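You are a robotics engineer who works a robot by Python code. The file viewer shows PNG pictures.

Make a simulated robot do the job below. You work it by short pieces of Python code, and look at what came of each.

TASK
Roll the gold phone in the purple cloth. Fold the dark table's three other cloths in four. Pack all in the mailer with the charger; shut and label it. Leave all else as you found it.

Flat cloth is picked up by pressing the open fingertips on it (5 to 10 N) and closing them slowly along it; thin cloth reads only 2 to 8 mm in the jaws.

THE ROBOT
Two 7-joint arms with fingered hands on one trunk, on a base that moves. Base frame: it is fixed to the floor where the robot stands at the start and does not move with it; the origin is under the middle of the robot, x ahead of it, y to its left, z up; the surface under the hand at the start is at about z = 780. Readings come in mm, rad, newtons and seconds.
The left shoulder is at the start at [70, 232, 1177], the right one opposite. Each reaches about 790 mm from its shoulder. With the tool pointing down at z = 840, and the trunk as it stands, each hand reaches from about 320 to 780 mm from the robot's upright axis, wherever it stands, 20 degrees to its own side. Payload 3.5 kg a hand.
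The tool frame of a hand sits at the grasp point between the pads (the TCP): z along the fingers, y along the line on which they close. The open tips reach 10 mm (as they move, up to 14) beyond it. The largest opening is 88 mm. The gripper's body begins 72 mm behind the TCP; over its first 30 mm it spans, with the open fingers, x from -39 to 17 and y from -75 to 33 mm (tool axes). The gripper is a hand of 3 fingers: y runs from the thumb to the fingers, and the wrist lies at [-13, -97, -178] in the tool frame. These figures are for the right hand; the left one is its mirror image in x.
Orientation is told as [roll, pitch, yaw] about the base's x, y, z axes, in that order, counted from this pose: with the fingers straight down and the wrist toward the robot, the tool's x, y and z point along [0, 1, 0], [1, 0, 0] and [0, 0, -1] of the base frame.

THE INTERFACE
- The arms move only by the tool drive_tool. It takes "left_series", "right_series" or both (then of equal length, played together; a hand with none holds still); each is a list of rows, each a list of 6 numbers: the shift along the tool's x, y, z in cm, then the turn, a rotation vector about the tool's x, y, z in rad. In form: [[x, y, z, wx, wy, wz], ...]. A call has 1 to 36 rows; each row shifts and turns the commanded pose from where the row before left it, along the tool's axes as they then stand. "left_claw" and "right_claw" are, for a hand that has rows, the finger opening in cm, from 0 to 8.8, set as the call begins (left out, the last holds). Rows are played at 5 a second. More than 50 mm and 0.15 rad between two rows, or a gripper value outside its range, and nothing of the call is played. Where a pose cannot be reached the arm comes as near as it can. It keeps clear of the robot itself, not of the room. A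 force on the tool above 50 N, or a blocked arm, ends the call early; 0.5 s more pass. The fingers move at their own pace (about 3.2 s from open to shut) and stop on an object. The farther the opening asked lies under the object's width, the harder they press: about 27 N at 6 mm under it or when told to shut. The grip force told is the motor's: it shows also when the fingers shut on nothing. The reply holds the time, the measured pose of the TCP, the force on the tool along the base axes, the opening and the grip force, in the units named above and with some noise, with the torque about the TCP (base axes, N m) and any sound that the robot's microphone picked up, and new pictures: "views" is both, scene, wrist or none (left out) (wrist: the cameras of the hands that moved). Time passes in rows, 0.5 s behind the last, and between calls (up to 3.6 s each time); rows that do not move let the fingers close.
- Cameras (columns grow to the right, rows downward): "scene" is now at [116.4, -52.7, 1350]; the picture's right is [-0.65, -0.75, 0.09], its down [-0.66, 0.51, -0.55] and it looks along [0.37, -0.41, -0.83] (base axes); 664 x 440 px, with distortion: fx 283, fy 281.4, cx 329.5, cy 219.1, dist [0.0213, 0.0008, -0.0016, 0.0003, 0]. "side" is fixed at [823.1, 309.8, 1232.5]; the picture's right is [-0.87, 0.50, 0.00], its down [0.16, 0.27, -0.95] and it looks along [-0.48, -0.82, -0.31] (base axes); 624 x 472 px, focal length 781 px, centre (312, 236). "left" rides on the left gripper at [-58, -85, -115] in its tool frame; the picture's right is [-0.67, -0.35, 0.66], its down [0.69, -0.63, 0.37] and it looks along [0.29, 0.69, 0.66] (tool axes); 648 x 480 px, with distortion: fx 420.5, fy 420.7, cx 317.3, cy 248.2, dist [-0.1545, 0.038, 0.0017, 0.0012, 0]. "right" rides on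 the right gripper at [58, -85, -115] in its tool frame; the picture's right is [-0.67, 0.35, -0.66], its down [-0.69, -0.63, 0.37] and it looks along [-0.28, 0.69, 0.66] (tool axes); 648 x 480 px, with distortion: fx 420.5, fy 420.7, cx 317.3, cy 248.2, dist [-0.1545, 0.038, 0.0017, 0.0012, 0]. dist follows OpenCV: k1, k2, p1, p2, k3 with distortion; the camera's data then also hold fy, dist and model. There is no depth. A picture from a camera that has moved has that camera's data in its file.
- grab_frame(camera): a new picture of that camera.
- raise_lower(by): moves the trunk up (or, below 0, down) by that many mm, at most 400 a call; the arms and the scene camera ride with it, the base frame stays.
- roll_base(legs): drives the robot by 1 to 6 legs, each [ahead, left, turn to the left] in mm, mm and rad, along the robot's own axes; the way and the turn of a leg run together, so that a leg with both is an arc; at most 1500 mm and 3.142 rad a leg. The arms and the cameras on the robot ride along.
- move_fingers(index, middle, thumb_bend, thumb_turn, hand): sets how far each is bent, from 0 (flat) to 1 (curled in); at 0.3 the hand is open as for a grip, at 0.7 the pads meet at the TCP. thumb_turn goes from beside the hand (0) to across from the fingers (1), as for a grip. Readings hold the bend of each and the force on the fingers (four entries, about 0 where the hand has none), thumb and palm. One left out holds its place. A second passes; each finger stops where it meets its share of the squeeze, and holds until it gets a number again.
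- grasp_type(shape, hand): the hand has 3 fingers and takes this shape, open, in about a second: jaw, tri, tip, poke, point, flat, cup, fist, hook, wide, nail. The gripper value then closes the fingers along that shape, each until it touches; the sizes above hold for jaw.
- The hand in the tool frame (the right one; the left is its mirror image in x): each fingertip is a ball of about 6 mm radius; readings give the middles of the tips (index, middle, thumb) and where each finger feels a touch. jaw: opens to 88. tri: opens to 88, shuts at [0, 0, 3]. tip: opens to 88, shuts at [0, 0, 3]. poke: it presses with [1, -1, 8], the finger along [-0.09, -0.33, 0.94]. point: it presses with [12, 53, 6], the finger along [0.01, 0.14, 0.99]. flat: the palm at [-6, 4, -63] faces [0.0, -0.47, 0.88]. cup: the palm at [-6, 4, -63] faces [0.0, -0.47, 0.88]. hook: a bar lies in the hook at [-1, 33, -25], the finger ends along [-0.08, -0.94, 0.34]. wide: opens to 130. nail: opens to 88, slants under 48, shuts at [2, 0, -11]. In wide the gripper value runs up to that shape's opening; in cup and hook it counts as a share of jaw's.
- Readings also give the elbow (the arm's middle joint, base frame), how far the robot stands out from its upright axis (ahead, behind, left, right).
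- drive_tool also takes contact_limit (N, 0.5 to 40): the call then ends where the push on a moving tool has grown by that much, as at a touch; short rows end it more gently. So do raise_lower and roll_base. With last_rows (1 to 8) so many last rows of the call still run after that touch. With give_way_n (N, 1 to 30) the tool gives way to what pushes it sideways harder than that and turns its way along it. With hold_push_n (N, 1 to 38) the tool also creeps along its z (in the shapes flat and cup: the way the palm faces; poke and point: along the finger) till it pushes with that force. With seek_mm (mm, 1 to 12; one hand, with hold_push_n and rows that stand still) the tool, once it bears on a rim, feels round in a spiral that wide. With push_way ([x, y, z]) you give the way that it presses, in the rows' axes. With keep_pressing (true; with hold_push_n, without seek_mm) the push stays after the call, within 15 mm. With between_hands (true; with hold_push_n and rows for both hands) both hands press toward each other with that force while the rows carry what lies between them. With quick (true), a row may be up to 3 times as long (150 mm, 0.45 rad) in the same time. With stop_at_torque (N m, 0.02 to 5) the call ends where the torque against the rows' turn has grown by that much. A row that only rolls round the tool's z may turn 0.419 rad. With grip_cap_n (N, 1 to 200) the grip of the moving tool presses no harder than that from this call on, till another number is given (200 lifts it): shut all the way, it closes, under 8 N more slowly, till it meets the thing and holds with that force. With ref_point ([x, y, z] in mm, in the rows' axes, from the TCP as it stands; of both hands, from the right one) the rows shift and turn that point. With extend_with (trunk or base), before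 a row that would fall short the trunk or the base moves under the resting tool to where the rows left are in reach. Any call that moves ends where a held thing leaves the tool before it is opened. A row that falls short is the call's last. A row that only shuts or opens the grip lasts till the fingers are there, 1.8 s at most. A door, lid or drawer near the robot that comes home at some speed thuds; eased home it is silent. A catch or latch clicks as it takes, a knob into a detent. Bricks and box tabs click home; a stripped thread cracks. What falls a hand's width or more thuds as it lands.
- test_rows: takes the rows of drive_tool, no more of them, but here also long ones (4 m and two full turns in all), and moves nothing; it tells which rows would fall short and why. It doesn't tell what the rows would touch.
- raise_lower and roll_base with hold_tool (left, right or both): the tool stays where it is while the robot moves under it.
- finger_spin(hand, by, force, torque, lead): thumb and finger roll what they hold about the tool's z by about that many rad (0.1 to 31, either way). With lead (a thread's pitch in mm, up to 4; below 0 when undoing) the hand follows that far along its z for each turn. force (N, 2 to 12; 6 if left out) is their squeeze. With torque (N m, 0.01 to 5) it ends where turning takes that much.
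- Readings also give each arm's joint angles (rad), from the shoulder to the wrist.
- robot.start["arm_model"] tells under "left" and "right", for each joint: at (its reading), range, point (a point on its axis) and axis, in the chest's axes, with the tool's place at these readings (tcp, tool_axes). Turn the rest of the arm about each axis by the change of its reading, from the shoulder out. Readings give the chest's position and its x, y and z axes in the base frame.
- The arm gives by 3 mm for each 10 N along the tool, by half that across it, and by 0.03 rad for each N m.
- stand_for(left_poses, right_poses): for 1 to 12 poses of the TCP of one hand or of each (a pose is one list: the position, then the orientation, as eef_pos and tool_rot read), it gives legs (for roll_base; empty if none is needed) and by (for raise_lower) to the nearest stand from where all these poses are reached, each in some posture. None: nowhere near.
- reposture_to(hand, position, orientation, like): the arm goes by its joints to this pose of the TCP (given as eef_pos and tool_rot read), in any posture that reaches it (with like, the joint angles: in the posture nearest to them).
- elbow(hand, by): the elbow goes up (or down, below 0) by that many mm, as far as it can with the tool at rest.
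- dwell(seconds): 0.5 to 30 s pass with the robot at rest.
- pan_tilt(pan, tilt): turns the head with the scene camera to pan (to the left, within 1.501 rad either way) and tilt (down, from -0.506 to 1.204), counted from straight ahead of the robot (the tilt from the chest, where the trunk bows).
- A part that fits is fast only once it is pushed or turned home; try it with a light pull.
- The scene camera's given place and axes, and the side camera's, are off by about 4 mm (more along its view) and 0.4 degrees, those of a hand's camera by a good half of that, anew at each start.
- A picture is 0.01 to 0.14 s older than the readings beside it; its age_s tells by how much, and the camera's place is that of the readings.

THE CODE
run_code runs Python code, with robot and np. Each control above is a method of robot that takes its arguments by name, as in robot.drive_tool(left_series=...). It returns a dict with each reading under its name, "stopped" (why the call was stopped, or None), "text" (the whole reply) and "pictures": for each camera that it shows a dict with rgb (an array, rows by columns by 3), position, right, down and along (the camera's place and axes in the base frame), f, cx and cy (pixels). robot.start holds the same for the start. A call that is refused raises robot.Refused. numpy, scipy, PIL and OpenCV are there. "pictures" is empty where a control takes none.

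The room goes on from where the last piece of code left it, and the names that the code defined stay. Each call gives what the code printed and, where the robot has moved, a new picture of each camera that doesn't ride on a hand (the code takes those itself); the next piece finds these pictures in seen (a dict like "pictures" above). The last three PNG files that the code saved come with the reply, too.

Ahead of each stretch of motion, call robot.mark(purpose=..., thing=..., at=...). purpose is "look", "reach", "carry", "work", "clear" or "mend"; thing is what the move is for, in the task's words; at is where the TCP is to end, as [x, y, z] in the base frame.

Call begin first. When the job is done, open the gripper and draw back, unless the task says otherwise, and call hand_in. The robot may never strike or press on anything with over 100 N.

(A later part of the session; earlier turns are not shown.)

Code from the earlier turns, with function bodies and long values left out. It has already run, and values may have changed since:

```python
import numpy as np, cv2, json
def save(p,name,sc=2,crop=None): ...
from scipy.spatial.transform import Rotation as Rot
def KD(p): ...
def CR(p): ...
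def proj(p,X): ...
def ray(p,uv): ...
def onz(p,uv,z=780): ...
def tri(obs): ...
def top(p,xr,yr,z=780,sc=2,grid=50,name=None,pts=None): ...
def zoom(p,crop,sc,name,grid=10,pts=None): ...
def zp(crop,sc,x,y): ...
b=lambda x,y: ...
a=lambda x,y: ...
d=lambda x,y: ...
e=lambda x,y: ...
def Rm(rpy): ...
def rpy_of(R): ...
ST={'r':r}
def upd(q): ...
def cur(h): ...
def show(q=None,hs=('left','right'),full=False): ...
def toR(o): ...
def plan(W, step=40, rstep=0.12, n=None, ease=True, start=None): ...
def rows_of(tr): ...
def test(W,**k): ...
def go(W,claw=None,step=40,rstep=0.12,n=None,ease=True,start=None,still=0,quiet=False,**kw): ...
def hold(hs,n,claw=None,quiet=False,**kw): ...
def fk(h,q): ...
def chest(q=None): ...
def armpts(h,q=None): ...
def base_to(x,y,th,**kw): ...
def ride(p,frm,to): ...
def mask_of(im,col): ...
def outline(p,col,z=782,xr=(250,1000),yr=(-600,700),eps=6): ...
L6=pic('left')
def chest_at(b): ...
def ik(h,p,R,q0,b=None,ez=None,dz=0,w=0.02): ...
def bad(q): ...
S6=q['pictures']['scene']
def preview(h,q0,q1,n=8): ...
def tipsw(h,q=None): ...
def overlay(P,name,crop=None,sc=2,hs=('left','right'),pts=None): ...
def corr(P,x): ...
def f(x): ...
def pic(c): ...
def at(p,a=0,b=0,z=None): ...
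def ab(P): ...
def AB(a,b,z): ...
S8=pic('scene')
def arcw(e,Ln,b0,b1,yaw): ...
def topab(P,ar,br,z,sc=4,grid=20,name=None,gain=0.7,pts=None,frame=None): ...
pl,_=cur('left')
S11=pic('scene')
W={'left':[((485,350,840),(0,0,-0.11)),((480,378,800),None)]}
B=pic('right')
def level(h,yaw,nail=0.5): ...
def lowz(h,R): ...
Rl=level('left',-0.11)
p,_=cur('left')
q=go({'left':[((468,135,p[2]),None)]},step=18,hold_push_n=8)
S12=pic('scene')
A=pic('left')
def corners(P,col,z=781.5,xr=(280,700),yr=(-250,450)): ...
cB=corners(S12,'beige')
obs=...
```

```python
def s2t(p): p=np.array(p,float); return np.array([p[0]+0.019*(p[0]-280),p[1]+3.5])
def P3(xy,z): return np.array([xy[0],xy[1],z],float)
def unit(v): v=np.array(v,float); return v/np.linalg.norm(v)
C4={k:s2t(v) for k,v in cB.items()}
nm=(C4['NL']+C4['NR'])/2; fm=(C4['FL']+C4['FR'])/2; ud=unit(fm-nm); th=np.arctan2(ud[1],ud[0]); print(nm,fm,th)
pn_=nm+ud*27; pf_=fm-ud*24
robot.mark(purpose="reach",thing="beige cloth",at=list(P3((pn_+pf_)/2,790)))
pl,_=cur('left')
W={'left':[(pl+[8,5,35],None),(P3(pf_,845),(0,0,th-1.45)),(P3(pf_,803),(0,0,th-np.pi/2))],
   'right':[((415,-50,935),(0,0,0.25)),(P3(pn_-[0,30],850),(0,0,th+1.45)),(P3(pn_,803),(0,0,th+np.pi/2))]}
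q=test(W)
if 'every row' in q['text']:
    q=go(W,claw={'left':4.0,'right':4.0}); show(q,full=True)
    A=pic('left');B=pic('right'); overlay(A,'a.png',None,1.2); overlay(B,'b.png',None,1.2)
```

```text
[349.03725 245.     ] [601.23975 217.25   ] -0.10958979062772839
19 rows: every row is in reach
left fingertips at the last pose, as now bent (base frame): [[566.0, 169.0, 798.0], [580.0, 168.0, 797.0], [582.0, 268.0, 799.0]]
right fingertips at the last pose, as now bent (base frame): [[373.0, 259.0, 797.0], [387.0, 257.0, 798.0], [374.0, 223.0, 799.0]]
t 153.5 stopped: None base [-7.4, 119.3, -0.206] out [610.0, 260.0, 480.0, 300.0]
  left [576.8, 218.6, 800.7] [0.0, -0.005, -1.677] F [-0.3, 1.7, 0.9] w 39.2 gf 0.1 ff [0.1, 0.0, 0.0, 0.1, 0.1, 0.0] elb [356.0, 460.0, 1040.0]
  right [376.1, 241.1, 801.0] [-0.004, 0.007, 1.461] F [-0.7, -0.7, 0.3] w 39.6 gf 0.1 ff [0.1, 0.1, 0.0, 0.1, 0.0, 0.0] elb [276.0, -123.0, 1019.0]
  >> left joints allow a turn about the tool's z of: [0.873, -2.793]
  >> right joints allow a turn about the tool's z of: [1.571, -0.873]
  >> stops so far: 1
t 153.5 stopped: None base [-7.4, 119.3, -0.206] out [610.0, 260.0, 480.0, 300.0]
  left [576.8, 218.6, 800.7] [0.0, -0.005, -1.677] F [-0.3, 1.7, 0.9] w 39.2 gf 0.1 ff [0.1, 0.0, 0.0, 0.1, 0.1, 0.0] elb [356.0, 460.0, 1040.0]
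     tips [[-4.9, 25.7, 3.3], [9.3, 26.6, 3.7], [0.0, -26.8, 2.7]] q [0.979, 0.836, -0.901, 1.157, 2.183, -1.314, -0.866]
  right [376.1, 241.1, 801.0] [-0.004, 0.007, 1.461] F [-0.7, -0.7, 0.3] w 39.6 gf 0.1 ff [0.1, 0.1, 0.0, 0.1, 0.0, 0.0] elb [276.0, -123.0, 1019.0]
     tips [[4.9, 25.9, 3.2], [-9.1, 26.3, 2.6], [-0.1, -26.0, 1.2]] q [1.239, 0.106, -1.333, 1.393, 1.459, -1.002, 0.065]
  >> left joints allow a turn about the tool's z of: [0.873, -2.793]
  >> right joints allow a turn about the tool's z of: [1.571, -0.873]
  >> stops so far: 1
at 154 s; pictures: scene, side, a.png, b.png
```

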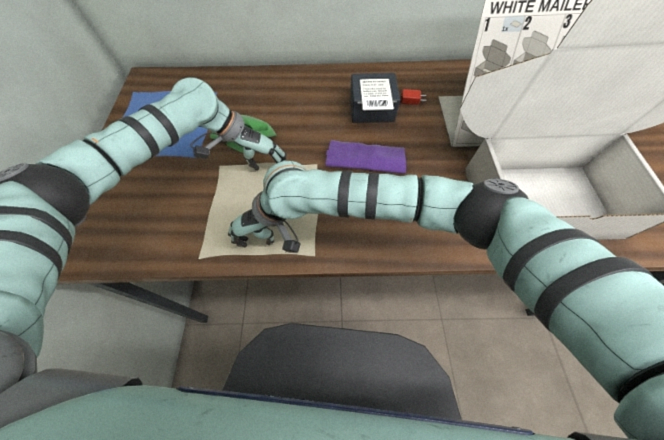

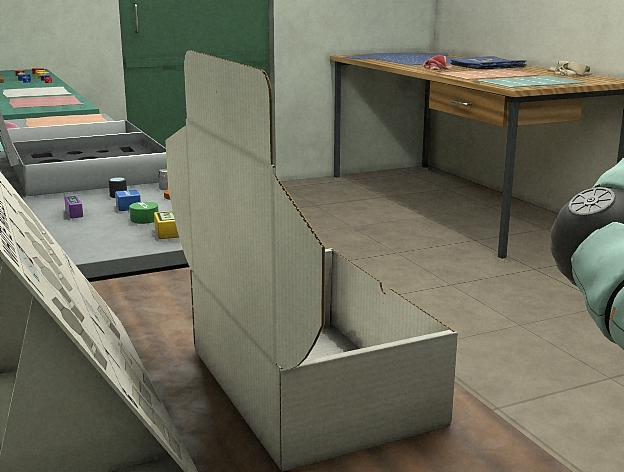

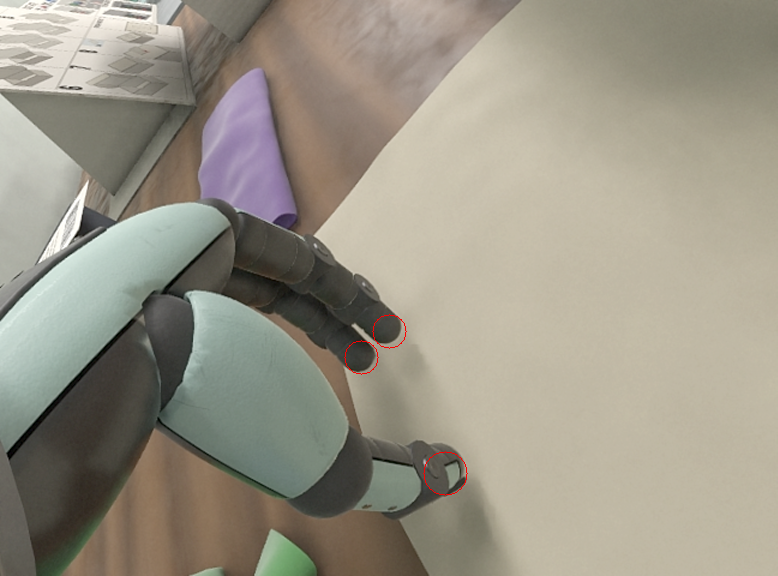

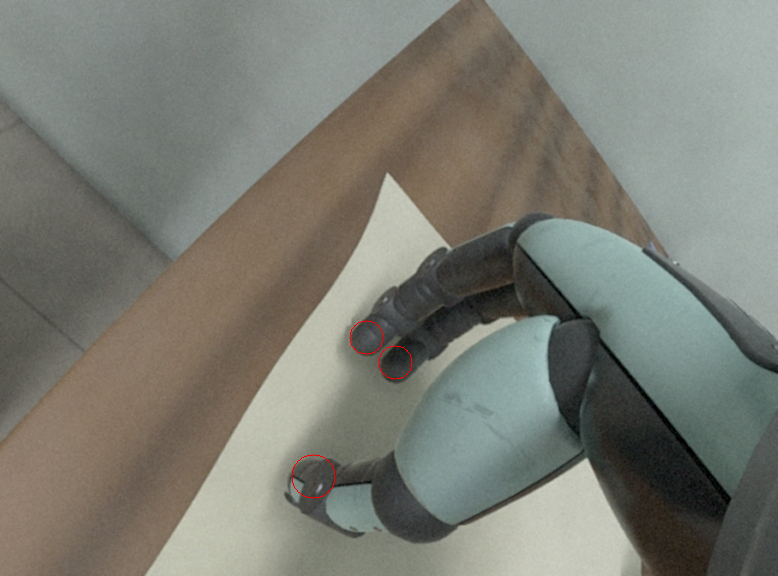

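```python
print('NL by right cam',onz(B,[(387/1.2,173/1.2)],781.5),C4['NL'])
def gap(h):
    t=np.array(ST['r'][h+'_fingertips']); return round(float((t[0,1]+t[1,1])/2-t[2,1]),1)
def press_pinch(G,zs=787.3,F=9,rows=8,nail=0.5):
    # G: {hand:(xy,yaw)}
    W={}
    for h,(xy,yaw) in G.items():
        R=level(h,yaw,nail); W[h]=[(P3(xy,zs-lowz(h,R)),R)]
    q=go(W,step=7,ease=False,still=5,hold_push_n=F,keep_pressing=True,quiet=True)
    if bad(q): show(q); return False
    if min(q[h+'_wrist_force'][2] for h in G)<F*0.55: q=hold(tuple(G),3,hold_push_n=F,keep_pressing=True,quiet=True)
    show(q,tuple(G),True)
    q=hold(tuple(G),rows,claw={h:0 for h in G},hold_push_n=F,grip_cap_n=200)
    g={h:gap(h) for h in G}; print('gaps',g); return min(g.values())>3
robot.mark(purpose="work",thing="beige cloth",at=list(P3((pn_+pf_)/2,790)))
ok=press_pinch({'left':(pf_,th-np.pi/2),'right':(pn_,th+np.pi/2)})
A=pic('left');B=pic('right'); overlay(A,'a.png',None,1.2,hs=()); overlay(B,'b.png',None,1.2,hs=())
S13=pic('scene'); top(S13,(280,750),(-100,500),sc=1.6,name='c.png')
```

```text
NL by right cam [[360.52267059 369.19908993 781.5       ]] [363.0485 367.5   ]
t 155.2 stopped: None base [-7.4, 119.3, -0.206] out [610.0, 260.0, 470.0, 310.0]
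  left [577.1, 219.5, 790.5] [0.002, -0.004, -1.684] F [0.7, -0.6, 8.7] w 40.2 gf 0.1 ff [0.0, 0.0, 0.0, 0.1, 0.0, 0.0] elb [356.0, 455.0, 1034.0]
     tips [[-4.9, 25.7, 3.3], [10.5, 25.9, 2.6], [0.6, -26.1, 1.5]] q [0.97, 0.812, -0.895, 1.112, 2.178, -1.318, -0.904]
  right [375.8, 242.0, 790.7] [-0.002, -0.024, 1.463] F [0.5, -0.2, 9.4] w 39.8 gf 0.1 ff [0.1, 0.0, 0.0, 0.0, 0.0, 0.1] elb [270.0, -124.0, 1010.0]
     tips [[4.9, 25.9, 3.2], [-9.1, 26.3, 2.6], [-1.2, -27.0, 2.6]] q [1.201, 0.103, -1.33, 1.368, 1.447, -0.956, 0.003]
  >> left joints allow a turn about the tool's z of: [0.698, -2.967]
  >> right joints allow a turn about the tool's z of: [1.396, -0.873]
  >> stops so far: 1
t 159.2 stopped: None base [-7.4, 119.3, -0.206] out [610.0, 260.0, 470.0, 300.0]
  left [577.0, 219.4, 790.6] [0.002, -0.005, -1.684] F [-1.4, 1.9, 9.1] w 0.0 gf 26.4 ff [0.0, 0.0, 0.1, 0.1, 0.1, 0.0] elb [356.0, 454.0, 1034.0]
     tips [[-6.6, 0.9, 2.5], [8.9, -0.4, 2.8], [1.2, -10.1, 2.8]] q [0.97, 0.81, -0.894, 1.11, 2.18, -1.319, -0.906]
  right [375.4, 242.3, 789.2] [-0.004, -0.031, 1.463] F [1.2, -0.9, 8.3] w 0.0 gf 27.1 ff [0.0, 0.0, 0.0, 0.1, 0.1, 0.1] elb [269.0, -125.0, 1008.0]
     tips [[5.7, -1.3, 1.7], [-10.1, -2.1, 2.5], [-0.7, 1.3, 2.5]] q [1.194, 0.103, -1.33, 1.368, 1.44, -0.946, -0.005]
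  >> left joints allow a turn about the tool's z of: [0.698, -2.967]
  >> right joints allow a turn about the tool's z of: [1.396, -0.873]
  >> stops so far: 1
gaps {'left': 10.3, 'right': -3.0}
at 159 s; pictures: scene, side, a.png, b.png, c.png
```

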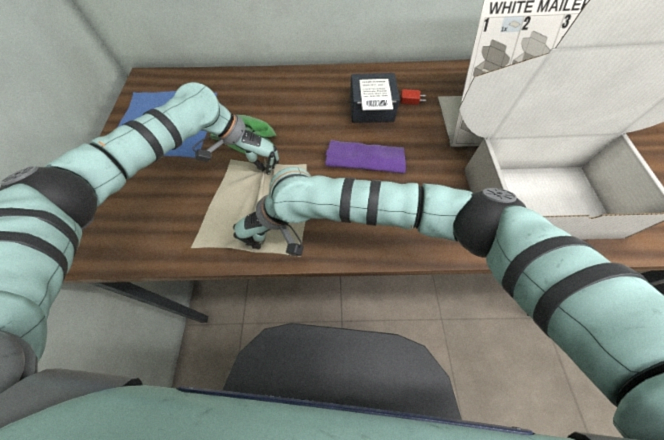

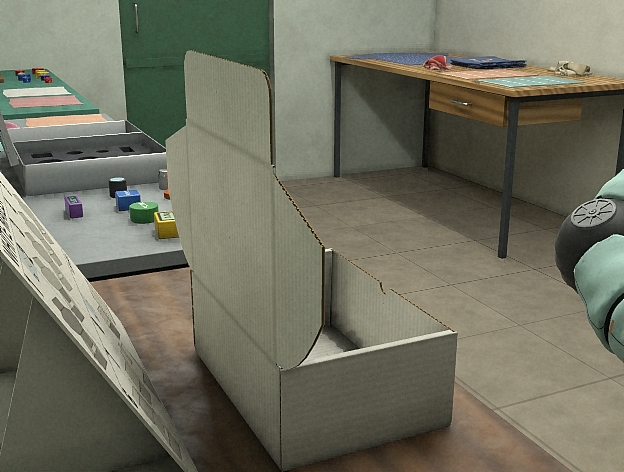

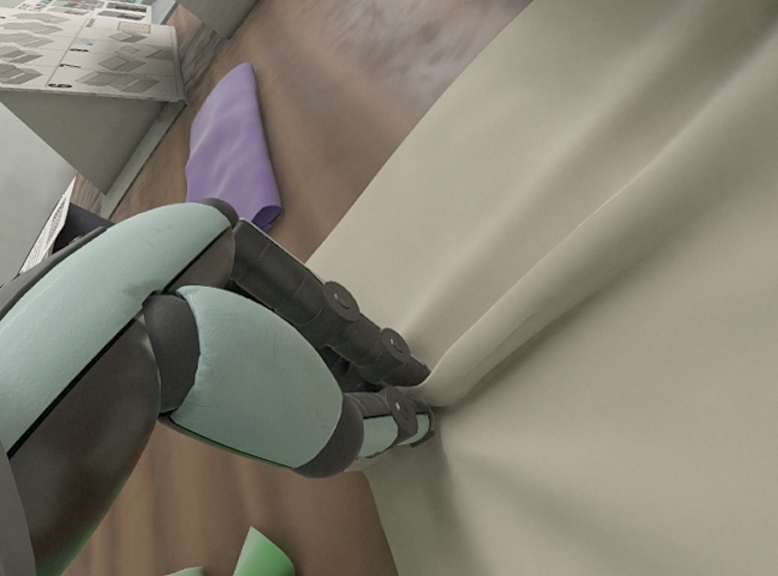

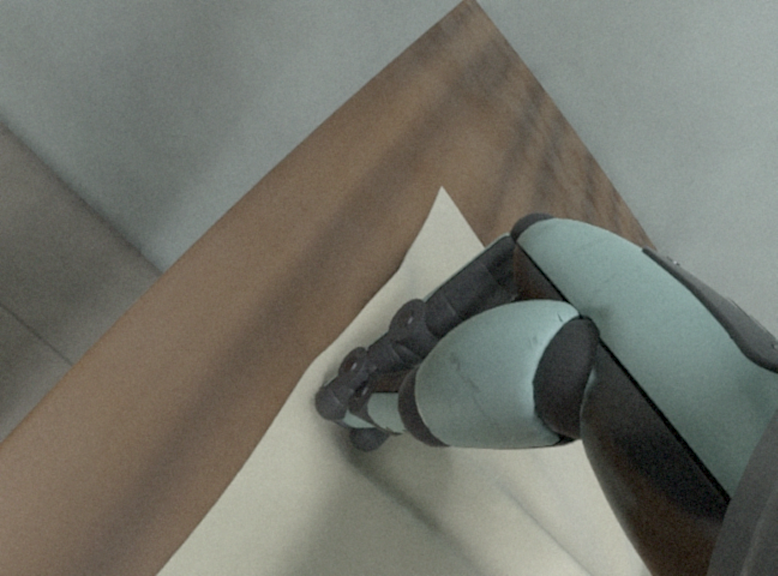

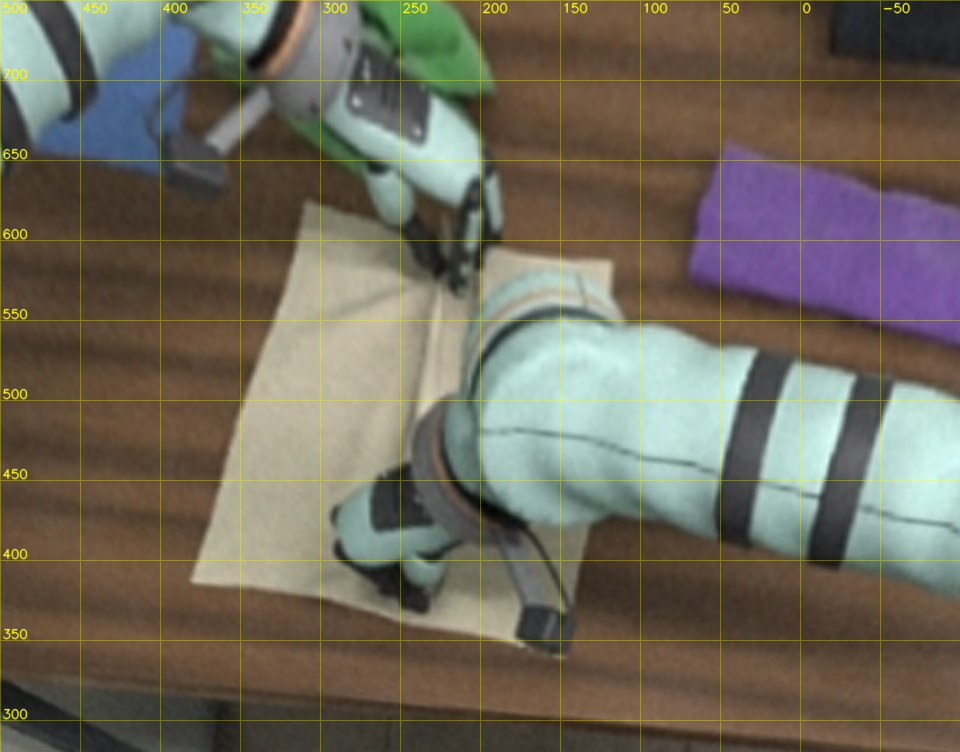

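```python
def press_pinch(G,zs=787.3,F=9,rows=8,pitch=0.008,dbg=True):
    W={}
    for h,(xy,yaw) in G.items():
        R=Rm((0,pitch,yaw)); W[h]=[(P3(xy,zs-lowz(h,R)),R)]
    q=go(W,step=7,ease=False,still=5,hold_push_n=F,keep_pressing=True,quiet=True)
    if bad(q): show(q); return False
    if min(q[h+'_wrist_force'][2] for h in G)<F*0.55: q=hold(tuple(G),3,hold_push_n=F,keep_pressing=True,quiet=True)
    if dbg: show(q,tuple(G),True)
    q=hold(tuple(G),rows,claw={h:0 for h in G},hold_push_n=F,grip_cap_n=200)
    g={h:gap(h) for h in G}; print('gaps',g); return min(g.values())>3
NLn=onz(B,[(441/1.2,186/1.2)],781.5)[0,:2]; NRn=s2t((338,145)); print(NLn,NRn)
nm=(NLn+NRn)/2; ud2=unit(pf_-nm); th2=np.arctan2(ud2[1],ud2[0]); pn2=nm+ud2*27; print(pn2,th2)
robot.mark(purpose="mend",thing="beige cloth",at=list(P3(pn2,790)))
pr,_=cur('right')
q=go({'right':[(pr+[0,0,12],None),(P3(pn2,803),(0,0.008,th2+np.pi/2))]},n=7,claw={'right':4.2},still=1)
ok=press_pinch({'right':(pn2,th2+np.pi/2)})
B=pic('right'); overlay(B,'b.png',None,1.2,hs=())
S13=pic('scene'); top(S13,(280,750),(-100,500),sc=1.6,name='c.png')
```

```text
[387.50286503 388.71258828] [339.102 148.5  ]
[389.6289834  262.61357201] -0.22381663773509183
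t 161.0 stopped: None base [-7.4, 119.3, -0.206] out [610.0, 260.0, 470.0, 310.0]
  right [389.9, 262.2, 800.1] [0.01, 0.014, 1.351] F [-2.4, 0.4, 1.0] w 39.6 gf 0.1 ff [0.0, 0.0, 0.0, 0.0, 0.0, 0.1] elb [275.0, -98.0, 1021.0]
  >> right joints allow a turn about the tool's z of: [1.222, -0.698]
  >> stops so far: 1
t 162.9 stopped: None base [-7.4, 119.3, -0.206] out [610.0, 260.0, 470.0, 310.0]
  right [389.2, 263.3, 789.9] [-0.007, 0.0, 1.344] F [-0.4, 0.4, 10.6] w 42.0 gf 0.1 ff [0.0, 0.0, 0.1, 0.0, 0.2, 0.0] elb [271.0, -97.0, 1014.0]
     tips [[5.3, 28.2, 3.6], [-10.0, 26.5, 3.3], [-0.2, -28.0, 3.0]] q [1.232, 0.017, -1.335, 1.272, 1.351, -0.956, 0.168]
  >> right joints allow a turn about the tool's z of: [1.222, -0.698]
  >> stops so far: 1
t 166.6 stopped: None base [-7.4, 119.3, -0.206] out [610.0, 260.0, 470.0, 310.0]
  right [389.8, 263.1, 789.9] [-0.007, 0.003, 1.342] F [1.4, -1.6, 8.4] w 0.0 gf 27.1 ff [0.0, 0.0, 0.0, 0.0, 0.5, 0.0] elb [272.0, -97.0, 1015.0]
     tips [[6.2, 2.1, 4.4], [-8.7, -1.5, 3.7], [0.2, -8.0, 3.0]] q [1.234, 0.016, -1.335, 1.271, 1.354, -0.96, 0.168]
  >> right joints allow a turn about the tool's z of: [1.222, -0.698]
  >> stops so far: 1
gaps {'right': 8.3}
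at 167 s; pictures: scene, side, b.png, c.png
```

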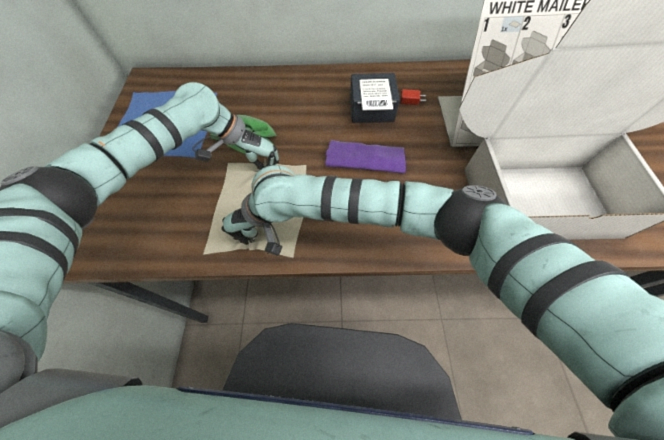

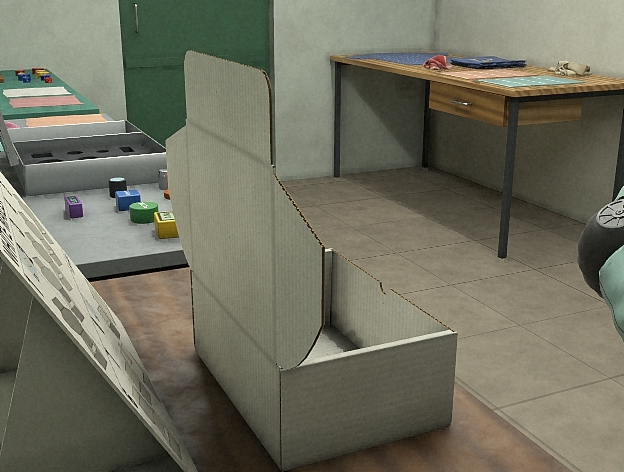

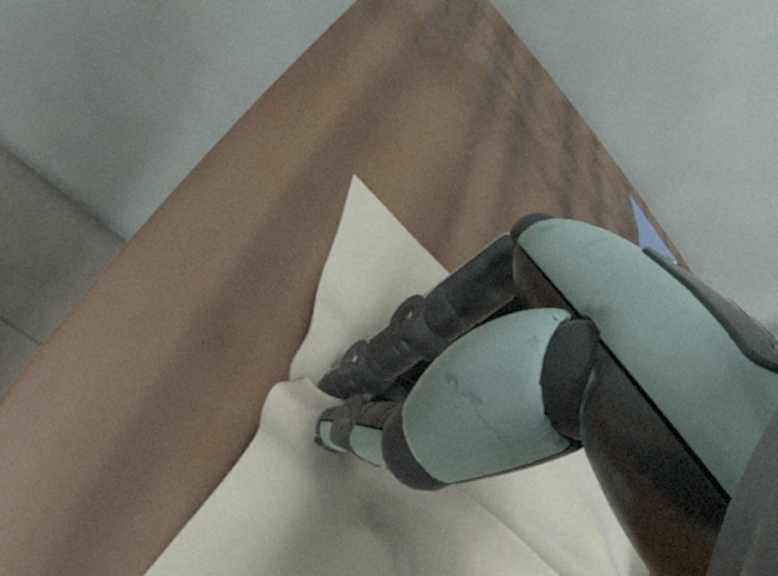

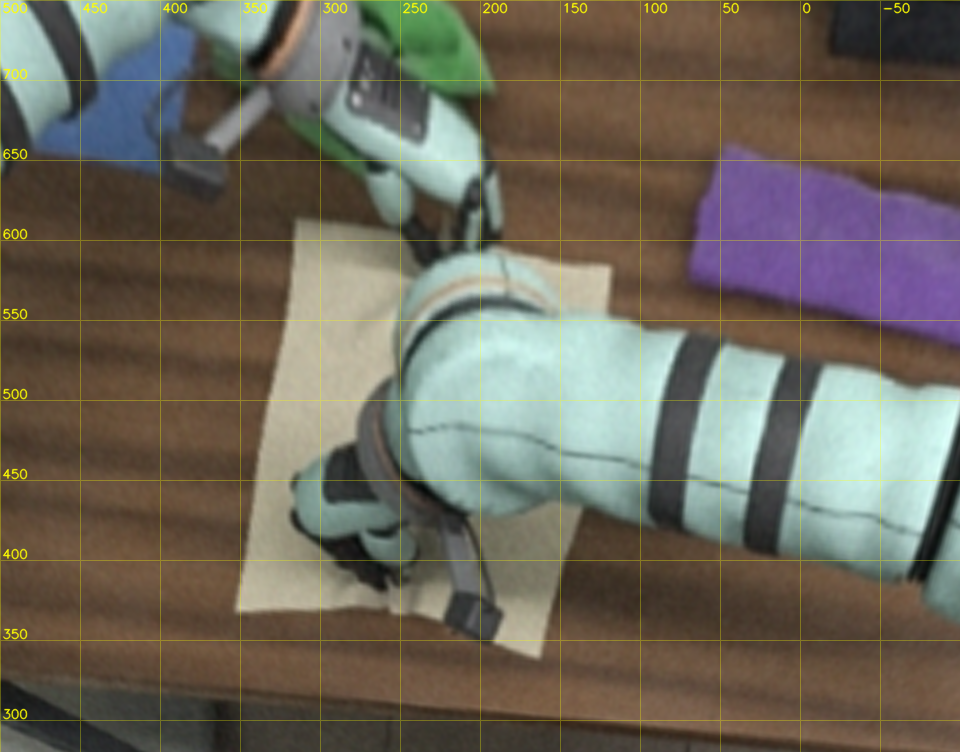

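```python
def pair(c,th,d,z,mode):
    u=np.array([np.cos(th),np.sin(th)]); v=np.array([-u[1],u[0]]); c=np.array(c,float)
    if mode=='opp': return {'left':(P3(c+u*d/2,z),(0,0,th-np.pi/2)),'right':(P3(c-u*d/2,z),(0,0,th+np.pi/2))}
    return {'left':(P3(c+v*d/2,z),(0,0,th-mode)),'right':(P3(c-v*d/2,z),(0,0,th+mode))}
def pairs(L):
    ps=[pair(*a) for a in L]; return {h:[p[h] for p in ps] for h in('left','right')}
def span(): return float(np.linalg.norm((cur('left')[0]-cur('right')[0])[:2]))
D=span(); c0=(cur('left')[0]+cur('right')[0])[:2]/2; print(D,c0)
robot.mark(purpose="work",thing="beige cloth",at=[478,250,908])
W=pairs([(c0,-0.19,D,850,'opp'),((478,250),-0.11,D,910,'opp')])
q=test(W,step=20)
if 'every row' in q['text']:
    q=go(W,step=20); print(gap('left'),gap('right'))
    A=pic('left');B=pic('right'); overlay(A,'a.png',None,1.2,hs=()); overlay(B,'b.png',None,1.2,hs=())
```

```text
192.6225583881597 [483.6  241.25]
8 rows: every row is in reach
left fingertips at the last pose, as now bent (base frame): [[567.0, 240.0, 904.0], [582.0, 239.0, 904.0], [575.0, 249.0, 905.0]]
right fingertips at the last pose, as now bent (base frame): [[377.0, 263.0, 902.0], [392.0, 258.0, 903.0], [382.0, 252.0, 903.0]]
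t 168.6 stopped: None base [-7.4, 119.3, -0.206] out [610.0, 260.0, 510.0, 310.0]
  left [574.1, 239.9, 907.0] [-0.005, -0.002, -1.679] F [-1.9, 0.6, 1.1] w 0.0 gf 27.0 ff [0.0, 0.1, 0.0, 0.0, 0.0, 0.0] elb [356.0, 496.0, 1093.0]
  right [383.2, 259.4, 906.1] [0.002, 0.003, 1.457] F [-0.6, -0.6, 0.2] w 0.0 gf 26.9 ff [0.0, 0.0, 0.1, 0.1, 0.0, 0.0] elb [300.0, -114.0, 1078.0]
  >> left joints allow a turn about the tool's z of: [1.222, -2.618]
  >> right joints allow a turn about the tool's z of: [1.745, -1.047]
  >> stops so far: 1
9.2 7.3
at 169 s; pictures: scene, side, a.png, b.png
```

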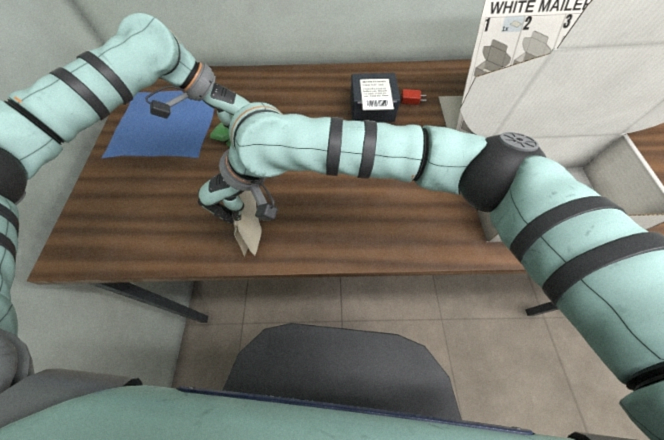

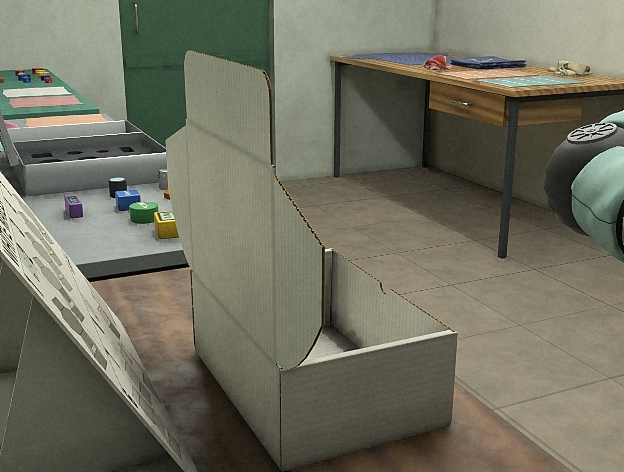

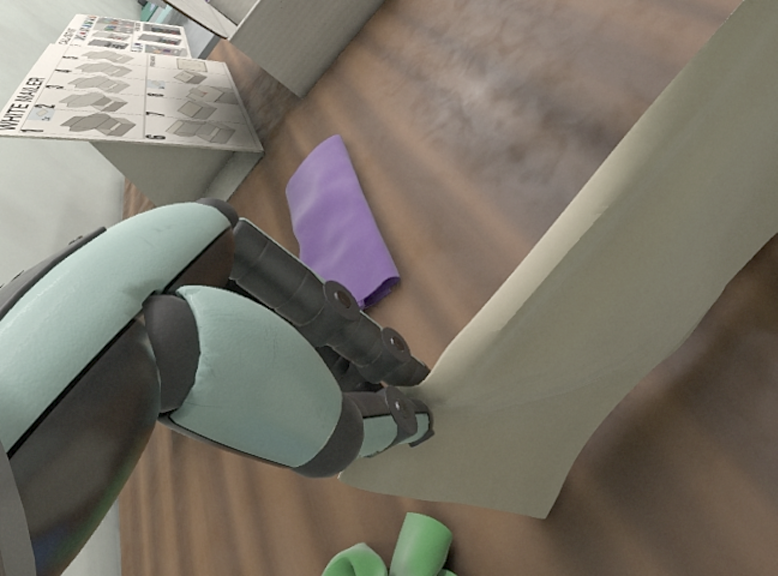

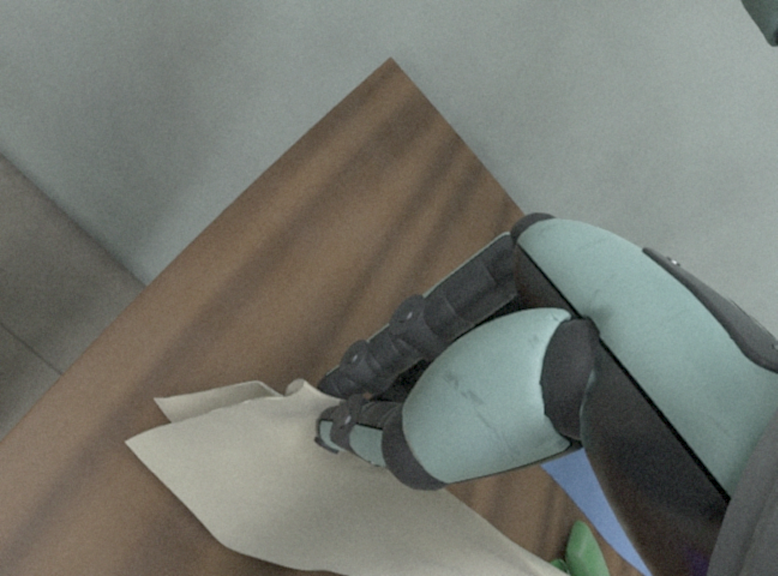

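```python
Asheet=A
def lay(c_end,th,d,mode,dirv,run=138,z0=None,zend=797,step=18):
    dirv=unit(dirv); c_end=np.array(c_end,float); z0=z0 or cur('left')[0][2]
    L=[(c_end-dirv*(run-22),th,d,z0-12,mode),(c_end-dirv*(run*0.45),th,d,zend+(z0-zend)*0.45,mode),(c_end-dirv*8,th,d,zend+5,mode),(c_end,th,d,zend,mode)]
    return pairs(L)
def release(dirv,hs=('left','right'),on=22,w=2.4,up=35,dz=0):
    dv=np.r_[unit(dirv),0]
    q=go({h:[(cur(h)[0]+dv*on+[0,0,dz],None)] for h in hs},n=5,ease=False,claw={h:w for h in hs},quiet=True)
    q=go({h:[(cur(h)[0]+dv*6+[0,0,up],None)] for h in hs},n=3,quiet=False)
    return q
vv=np.array([np.sin(0.11),np.cos(0.11)])
robot.mark(purpose="work",thing="beige cloth",at=[463,113,797])
W=lay((463,113),-0.11,D,'opp',-vv)
q=test(W,step=18)
if 'every row' in q['text']:
    q=go(W,step=18)
    A=pic('left');B=pic('right'); overlay(A,'a.png',None,1.2,hs=()); overlay(B,'b.png',None,1.2,hs=())
zoom(Asheet,(0,0,230,180),4,'c.png',grid=0)
```

```text
12 rows: every row is in reach
left fingertips at the last pose, as now bent (base frame): [[553.0, 102.0, 793.0], [568.0, 102.0, 794.0], [561.0, 111.0, 795.0]]
right fingertips at the last pose, as now bent (base frame): [[362.0, 127.0, 792.0], [376.0, 122.0, 793.0], [367.0, 117.0, 793.0]]
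t 172.2 stopped: None base [-7.4, 119.3, -0.206] out [620.0, 260.0, 420.0, 350.0]
  left [559.2, 102.2, 796.9] [0.002, -0.002, -1.679] F [-3.4, 0.4, 1.9] w 0.0 gf 26.9 ff [0.0, 0.0, 0.1, 0.0, 0.0, 0.1] elb [374.0, 393.0, 1029.0]
  right [368.0, 123.9, 796.8] [0.002, -0.005, 1.466] F [0.1, 1.1, 2.9] w 0.0 gf 27.0 ff [0.0, 0.0, 0.0, 0.0, 0.0, 0.0] elb [247.0, -233.0, 1010.0]
  >> left joints allow a turn about the tool's z of: [0.698, -3.142]
  >> right joints allow a turn about the tool's z of: [1.92, -4.014]
  >> stops so far: 1
at 172 s; pictures: scene, side, a.png, b.png, c.png
```

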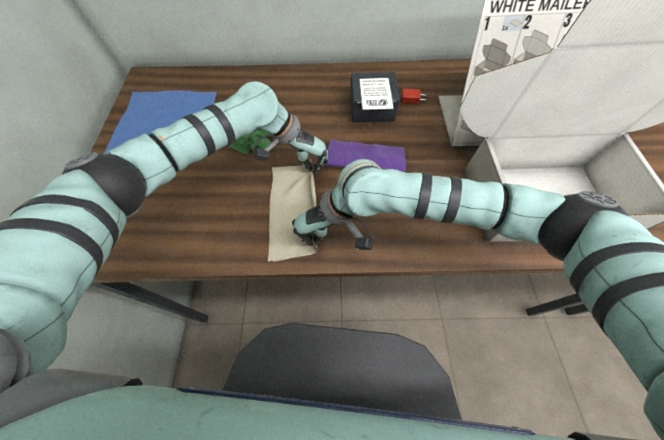

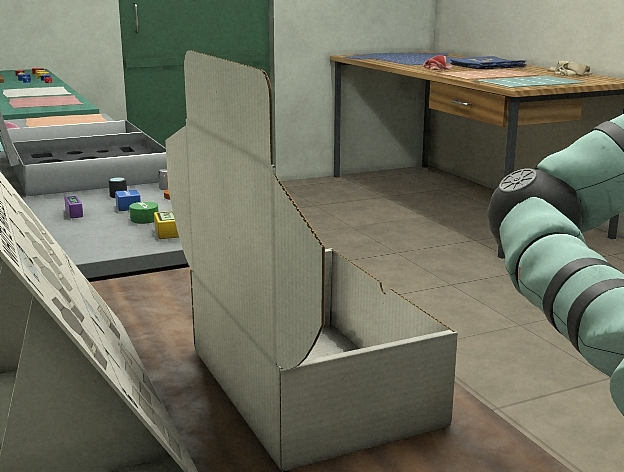

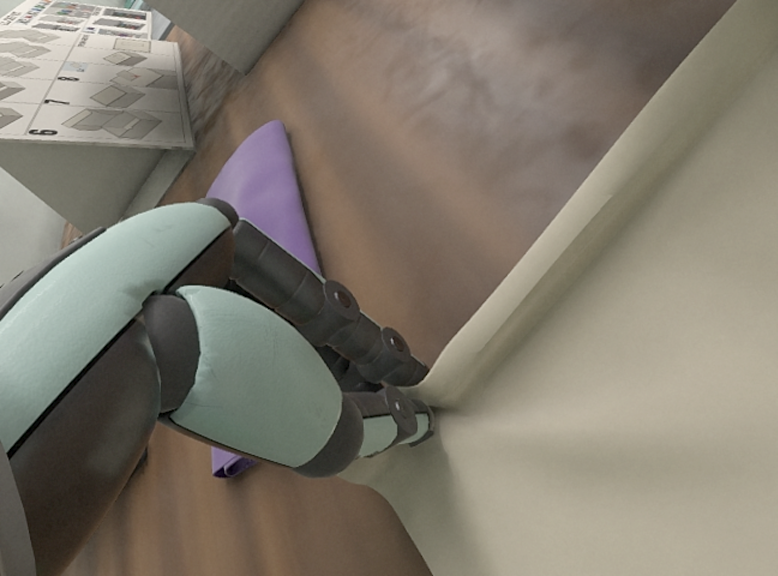

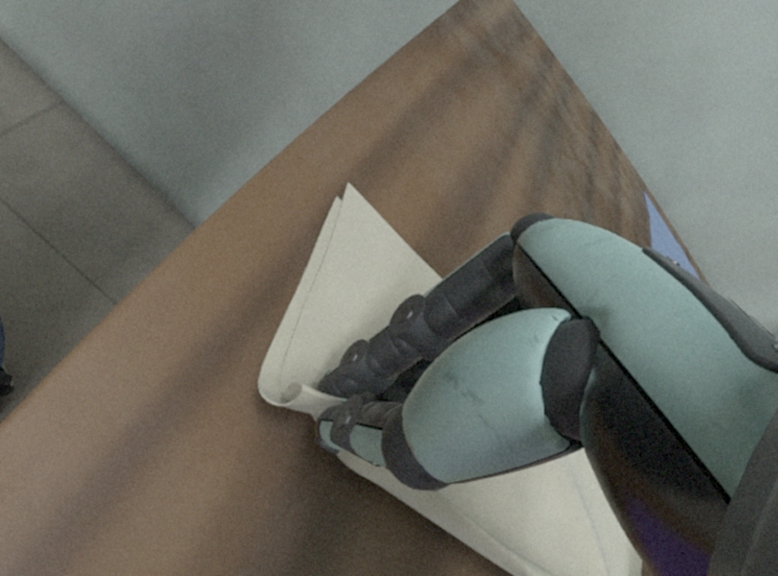

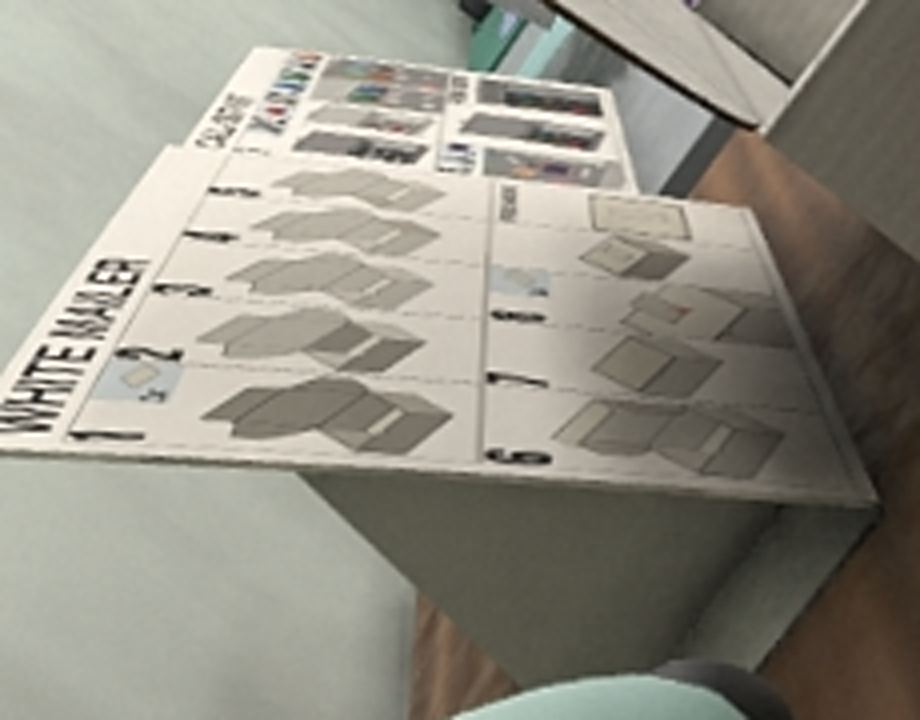

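```python
robot.mark(purpose="clear",thing="beige cloth",at=[463,100,835])
dv=np.r_[-vv,0]
q=go({'left':[(cur('left')[0]+dv*17+[-5,0,1],None)],'right':[(cur('right')[0]+dv*22,None)]},n=5,ease=False,claw={'left':2.2,'right':2.4},quiet=True)
robot.mark(purpose="reach",thing="beige cloth",at=[468,160,860])
pl,_=cur('left'); pr,_=cur('right')
W={'left':[(pl+[0,0,35],None),((520,200,870),(0,0,-0.9)),((472,222,870),(0,0,-0.55))],
   'right':[(pr+[0,0,35],None),((410,70,870),(0,0,0.7)),((458,92,870),(0,0,0.33))]}
q=test(W)
if 'every row' in q['text']:
    q=go(W,claw={'left':4.0,'right':4.0})
    A=pic('left');B=pic('right'); overlay(A,'a.png',None,1.2,hs=()); overlay(B,'b.png',None,1.2,hs=())
    S14=pic('scene'); top(S14,(280,680),(0,350),sc=2.2,name='c.png')
```

```text
13 rows: every row is in reach
left fingertips at the last pose, as now bent (base frame): [[483.0, 209.0, 867.0], [491.0, 221.0, 867.0], [456.0, 232.0, 867.0]]
right fingertips at the last pose, as now bent (base frame): [[473.0, 103.0, 867.0], [477.0, 90.0, 867.0], [439.0, 87.0, 868.0]]
t 177.1 stopped: None base [-7.4, 119.3, -0.206] out [520.0, 260.0, 550.0, 330.0]
  left [472.0, 222.1, 870.7] [0.0, -0.005, -0.546] F [-0.2, -0.1, 1.0] w 39.2 gf 0.1 ff [0.1, 0.0, 0.0, 0.1, 0.0, 0.0] elb [306.0, 555.0, 1088.0]
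  right [457.1, 93.2, 869.9] [-0.003, -0.002, 0.33] F [-0.6, 0.2, 0.6] w 39.4 gf 0.0 ff [0.0, 0.0, 0.0, 0.1, 0.0, 0.0] elb [266.0, -219.0, 1034.0]
  >> left joints allow a turn about the tool's z of: [5.061, -1.047]
  >> right joints allow a turn about the tool's z of: [1.047, -2.443]
  >> stops so far: 1
at 177 s; pictures: scene, side, a.png, b.png, c.png
```

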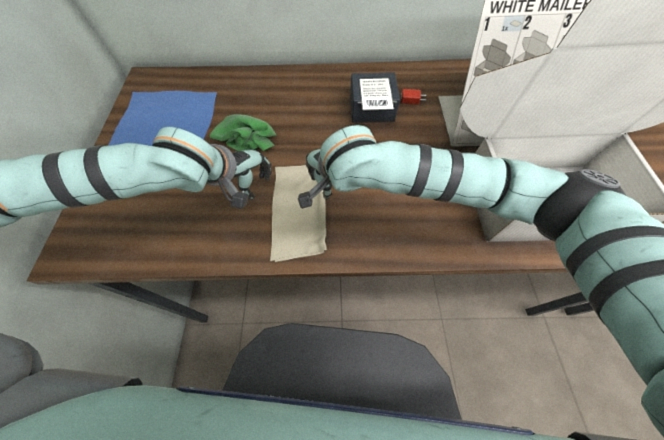

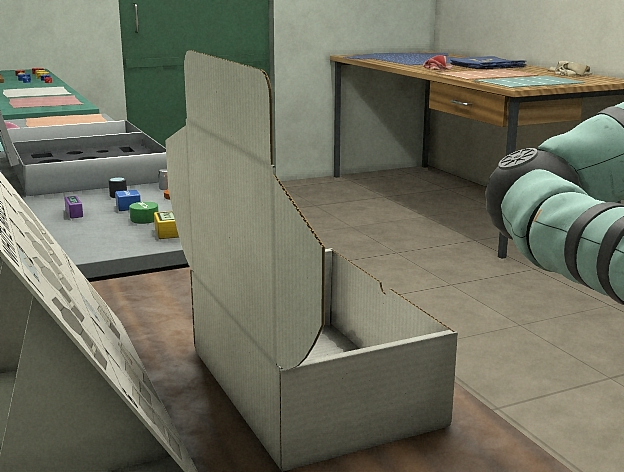

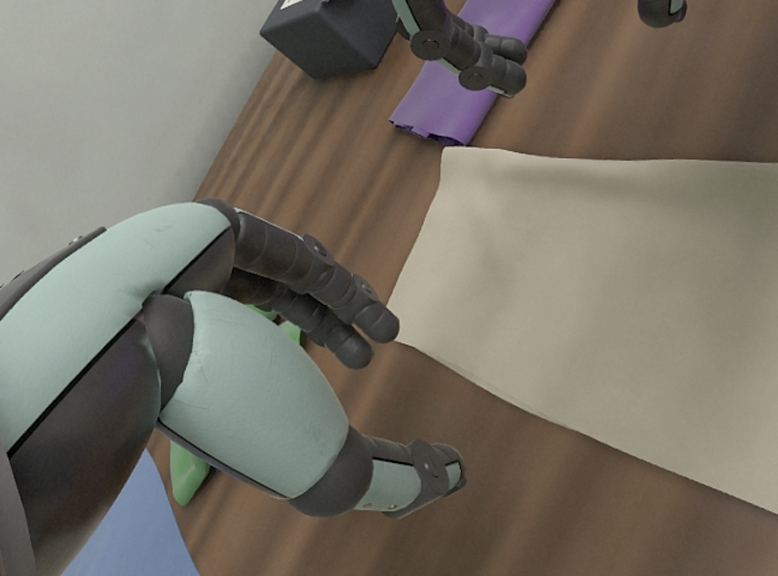

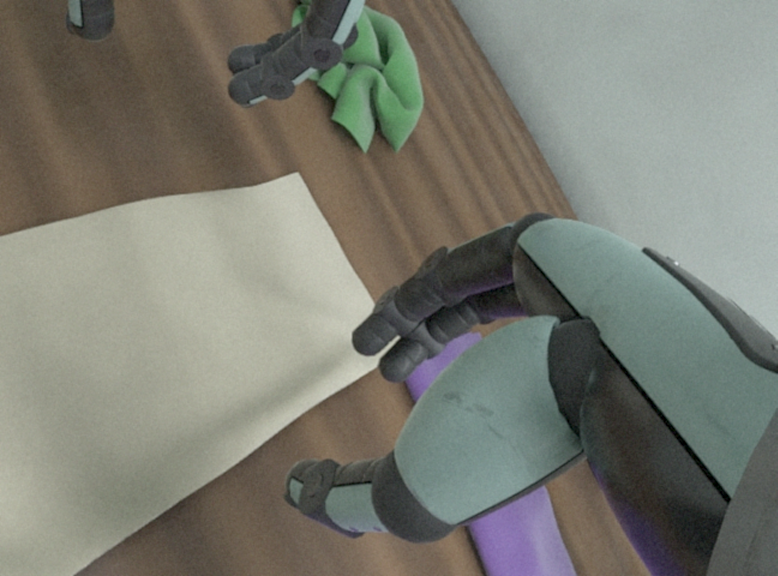

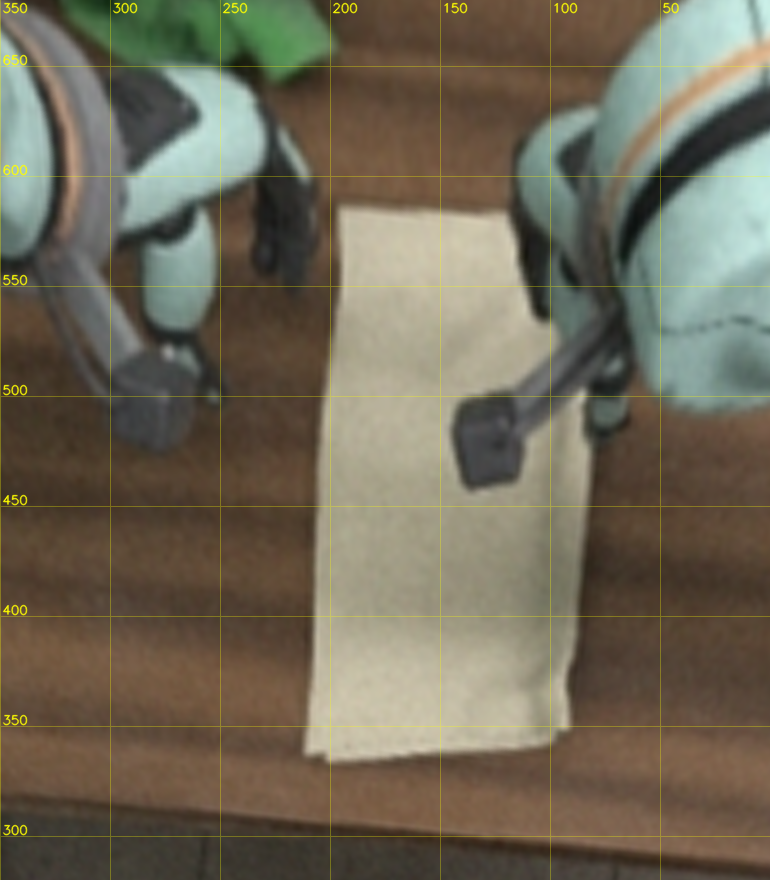

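```python
eL=onz(A,np.array([(395,342),(560,424),(700,480),(776,512)])/1.2,783).round(1); eR=onz(B,np.array([(378,368),(300,417),(200,487),(80,573)])/1.2,783).round(1)
print(eL,eR, onz(A,np.array([(443,148)])/1.2,784).round(1), onz(B,np.array([(298,173)])/1.2,783).round(1))
cB=corners(S14,'beige',yr=(40,230)); print({k:s2t(v).round() for k,v in cB.items()})
```

```text
[[570.5 201.2 783. ]
 [462.  209.9 783. ]
 [405.2 210.5 783. ]
 [380.7 211.4 783. ]] [[559.7  76.3 783. ]
 [497.5  83.2 783. ]
 [438.2  87.  783. ]
 [385.4  89.4 783. ]] [[597.8  73.2 784. ]] [[588.6 200.2 783. ]]
{'NL': array([337., 215.]), 'NR': array([343., 101.]), 'FR': array([646.,  44.]), 'FL': array([592., 200.])}
at 177 s; pictures: none, as the robot has not moved
```

```python
c2=np.array([466.5,147]); th2=-0.035; D2=90; M2=0.35
G=pair(c2,th2,D2,803,M2)
robot.mark(purpose="reach",thing="beige cloth",at=[466,147,790])
W={h:[G[h]] for h in G}
q=test(W,step=20)
if 'every row' in q['text']:
    q=go(W,step=20)
    if not bad(q):
        robot.mark(purpose="work",thing="beige cloth",at=[466,147,790])
        ok=press_pinch({h:(G[h][0][:2],G[h][1][2]) for h in G},zs=788.3)
        A=pic('left');B=pic('right'); overlay(A,'a.png',None,1.2,hs=()); overlay(B,'b.png',None,1.2,hs=())
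        S15=pic('scene'); top(S15,(280,680),(0,350),sc=2.2,name='c.png')
```

```text
5 rows: every row is in reach
left fingertips at the last pose, as now bent (base frame): [[489.0, 178.0, 799.0], [495.0, 191.0, 799.0], [442.0, 203.0, 799.0]]
right fingertips at the last pose, as now bent (base frame): [[488.0, 114.0, 800.0], [493.0, 101.0, 800.0], [440.0, 93.0, 801.0]]
t 178.6 stopped: None base [-7.4, 119.3, -0.206] out [520.0, 260.0, 520.0, 320.0]
  left [467.3, 192.4, 802.8] [0.002, -0.002, -0.389] F [-2.1, 1.5, 0.8] w 39.2 gf 0.0 ff [0.0, 0.0, 0.0, 0.0, 0.1, 0.1] elb [310.0, 517.0, 1022.0]
  right [465.3, 102.1, 803.0] [0.002, 0.0, 0.312] F [-0.2, 0.1, 1.9] w 39.4 gf 0.1 ff [0.1, 0.1, 0.0, 0.1, 0.0, 0.1] elb [254.0, -201.0, 1001.0]
  >> left joints allow a turn about the tool's z of: [4.014, -0.524]
  >> right joints allow a turn about the tool's z of: [0.524, -2.094]
  >> stops so far: 1
t 180.4 stopped: None base [-7.4, 119.3, -0.206] out [520.0, 260.0, 520.0, 320.0]
  left [467.9, 191.9, 791.4] [0.005, 0.005, -0.384] F [-0.8, 0.5, 8.6] w 39.2 gf 0.0 ff [0.0, 0.0, 0.0, 0.0, 0.0, 0.0] elb [308.0, 513.0, 1015.0]
     tips [[-5.4, 25.6, 4.5], [9.1, 25.3, 3.4], [0.2, -27.0, 3.0]] q [0.752, 0.962, -1.054, 2.065, 0.796, -1.381, 1.55]
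  right [465.0, 101.8, 790.2] [-0.002, 0.002, 0.312] F [0.4, -0.1, 10.6] w 40.0 gf 0.1 ff [0.0, 0.1, 0.1, 0.0, 0.0, 0.1] elb [251.0, -197.0, 996.0]
     tips [[5.0, 26.4, 4.5], [-10.2, 25.6, 3.1], [0.1, -27.3, 2.1]] q [1.091, 0.33, -1.246, 1.587, 0.841, -1.363, 1.403]
  >> left joints allow a turn about the tool's z of: [0.873, -0.524]
  >> right joints allow a turn about the tool's z of: [0.524, -1.92]
  >> stops so far: 1
t 184.7 stopped: None base [-7.4, 119.3, -0.206] out [510.0, 260.0, 510.0, 320.0]
  left [467.5, 191.2, 790.9] [0.002, 0.01, -0.386] F [-1.0, -2.4, 8.3] w 0.0 gf 26.9 ff [0.0, 0.1, 0.1, 0.0, 0.0, 0.0] elb [309.0, 512.0, 1015.0]
     tips [[-1.2, 12.4, 1.4], [11.9, 4.2, 2.1], [0.3, 1.0, 2.2]] q [0.754, 0.958, -1.056, 2.061, 0.801, -1.381, 1.548]
  right [463.6, 103.9, 790.4] [-0.002, 0.004, 0.319] F [-1.8, 4.0, 8.4] w 2.4 gf 27.2 ff [0.0, 0.0, 0.0, 0.0, 0.0, 0.0] elb [251.0, -197.0, 996.0]
     tips [[3.8, 14.9, 1.9], [-9.7, 10.1, 3.3], [0.0, 1.2, 2.1]] q [1.091, 0.328, -1.246, 1.587, 0.845, -1.363, 1.398]
  >> left joints allow a turn about the tool's z of: [0.873, -0.524]
  >> right joints allow a turn about the tool's z of: [0.524, -1.92]
  >> stops so far: 1
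gaps {'left': 7.3, 'right': 11.3}
at 185 s; pictures: scene, side, a.png, b.png, c.png
```

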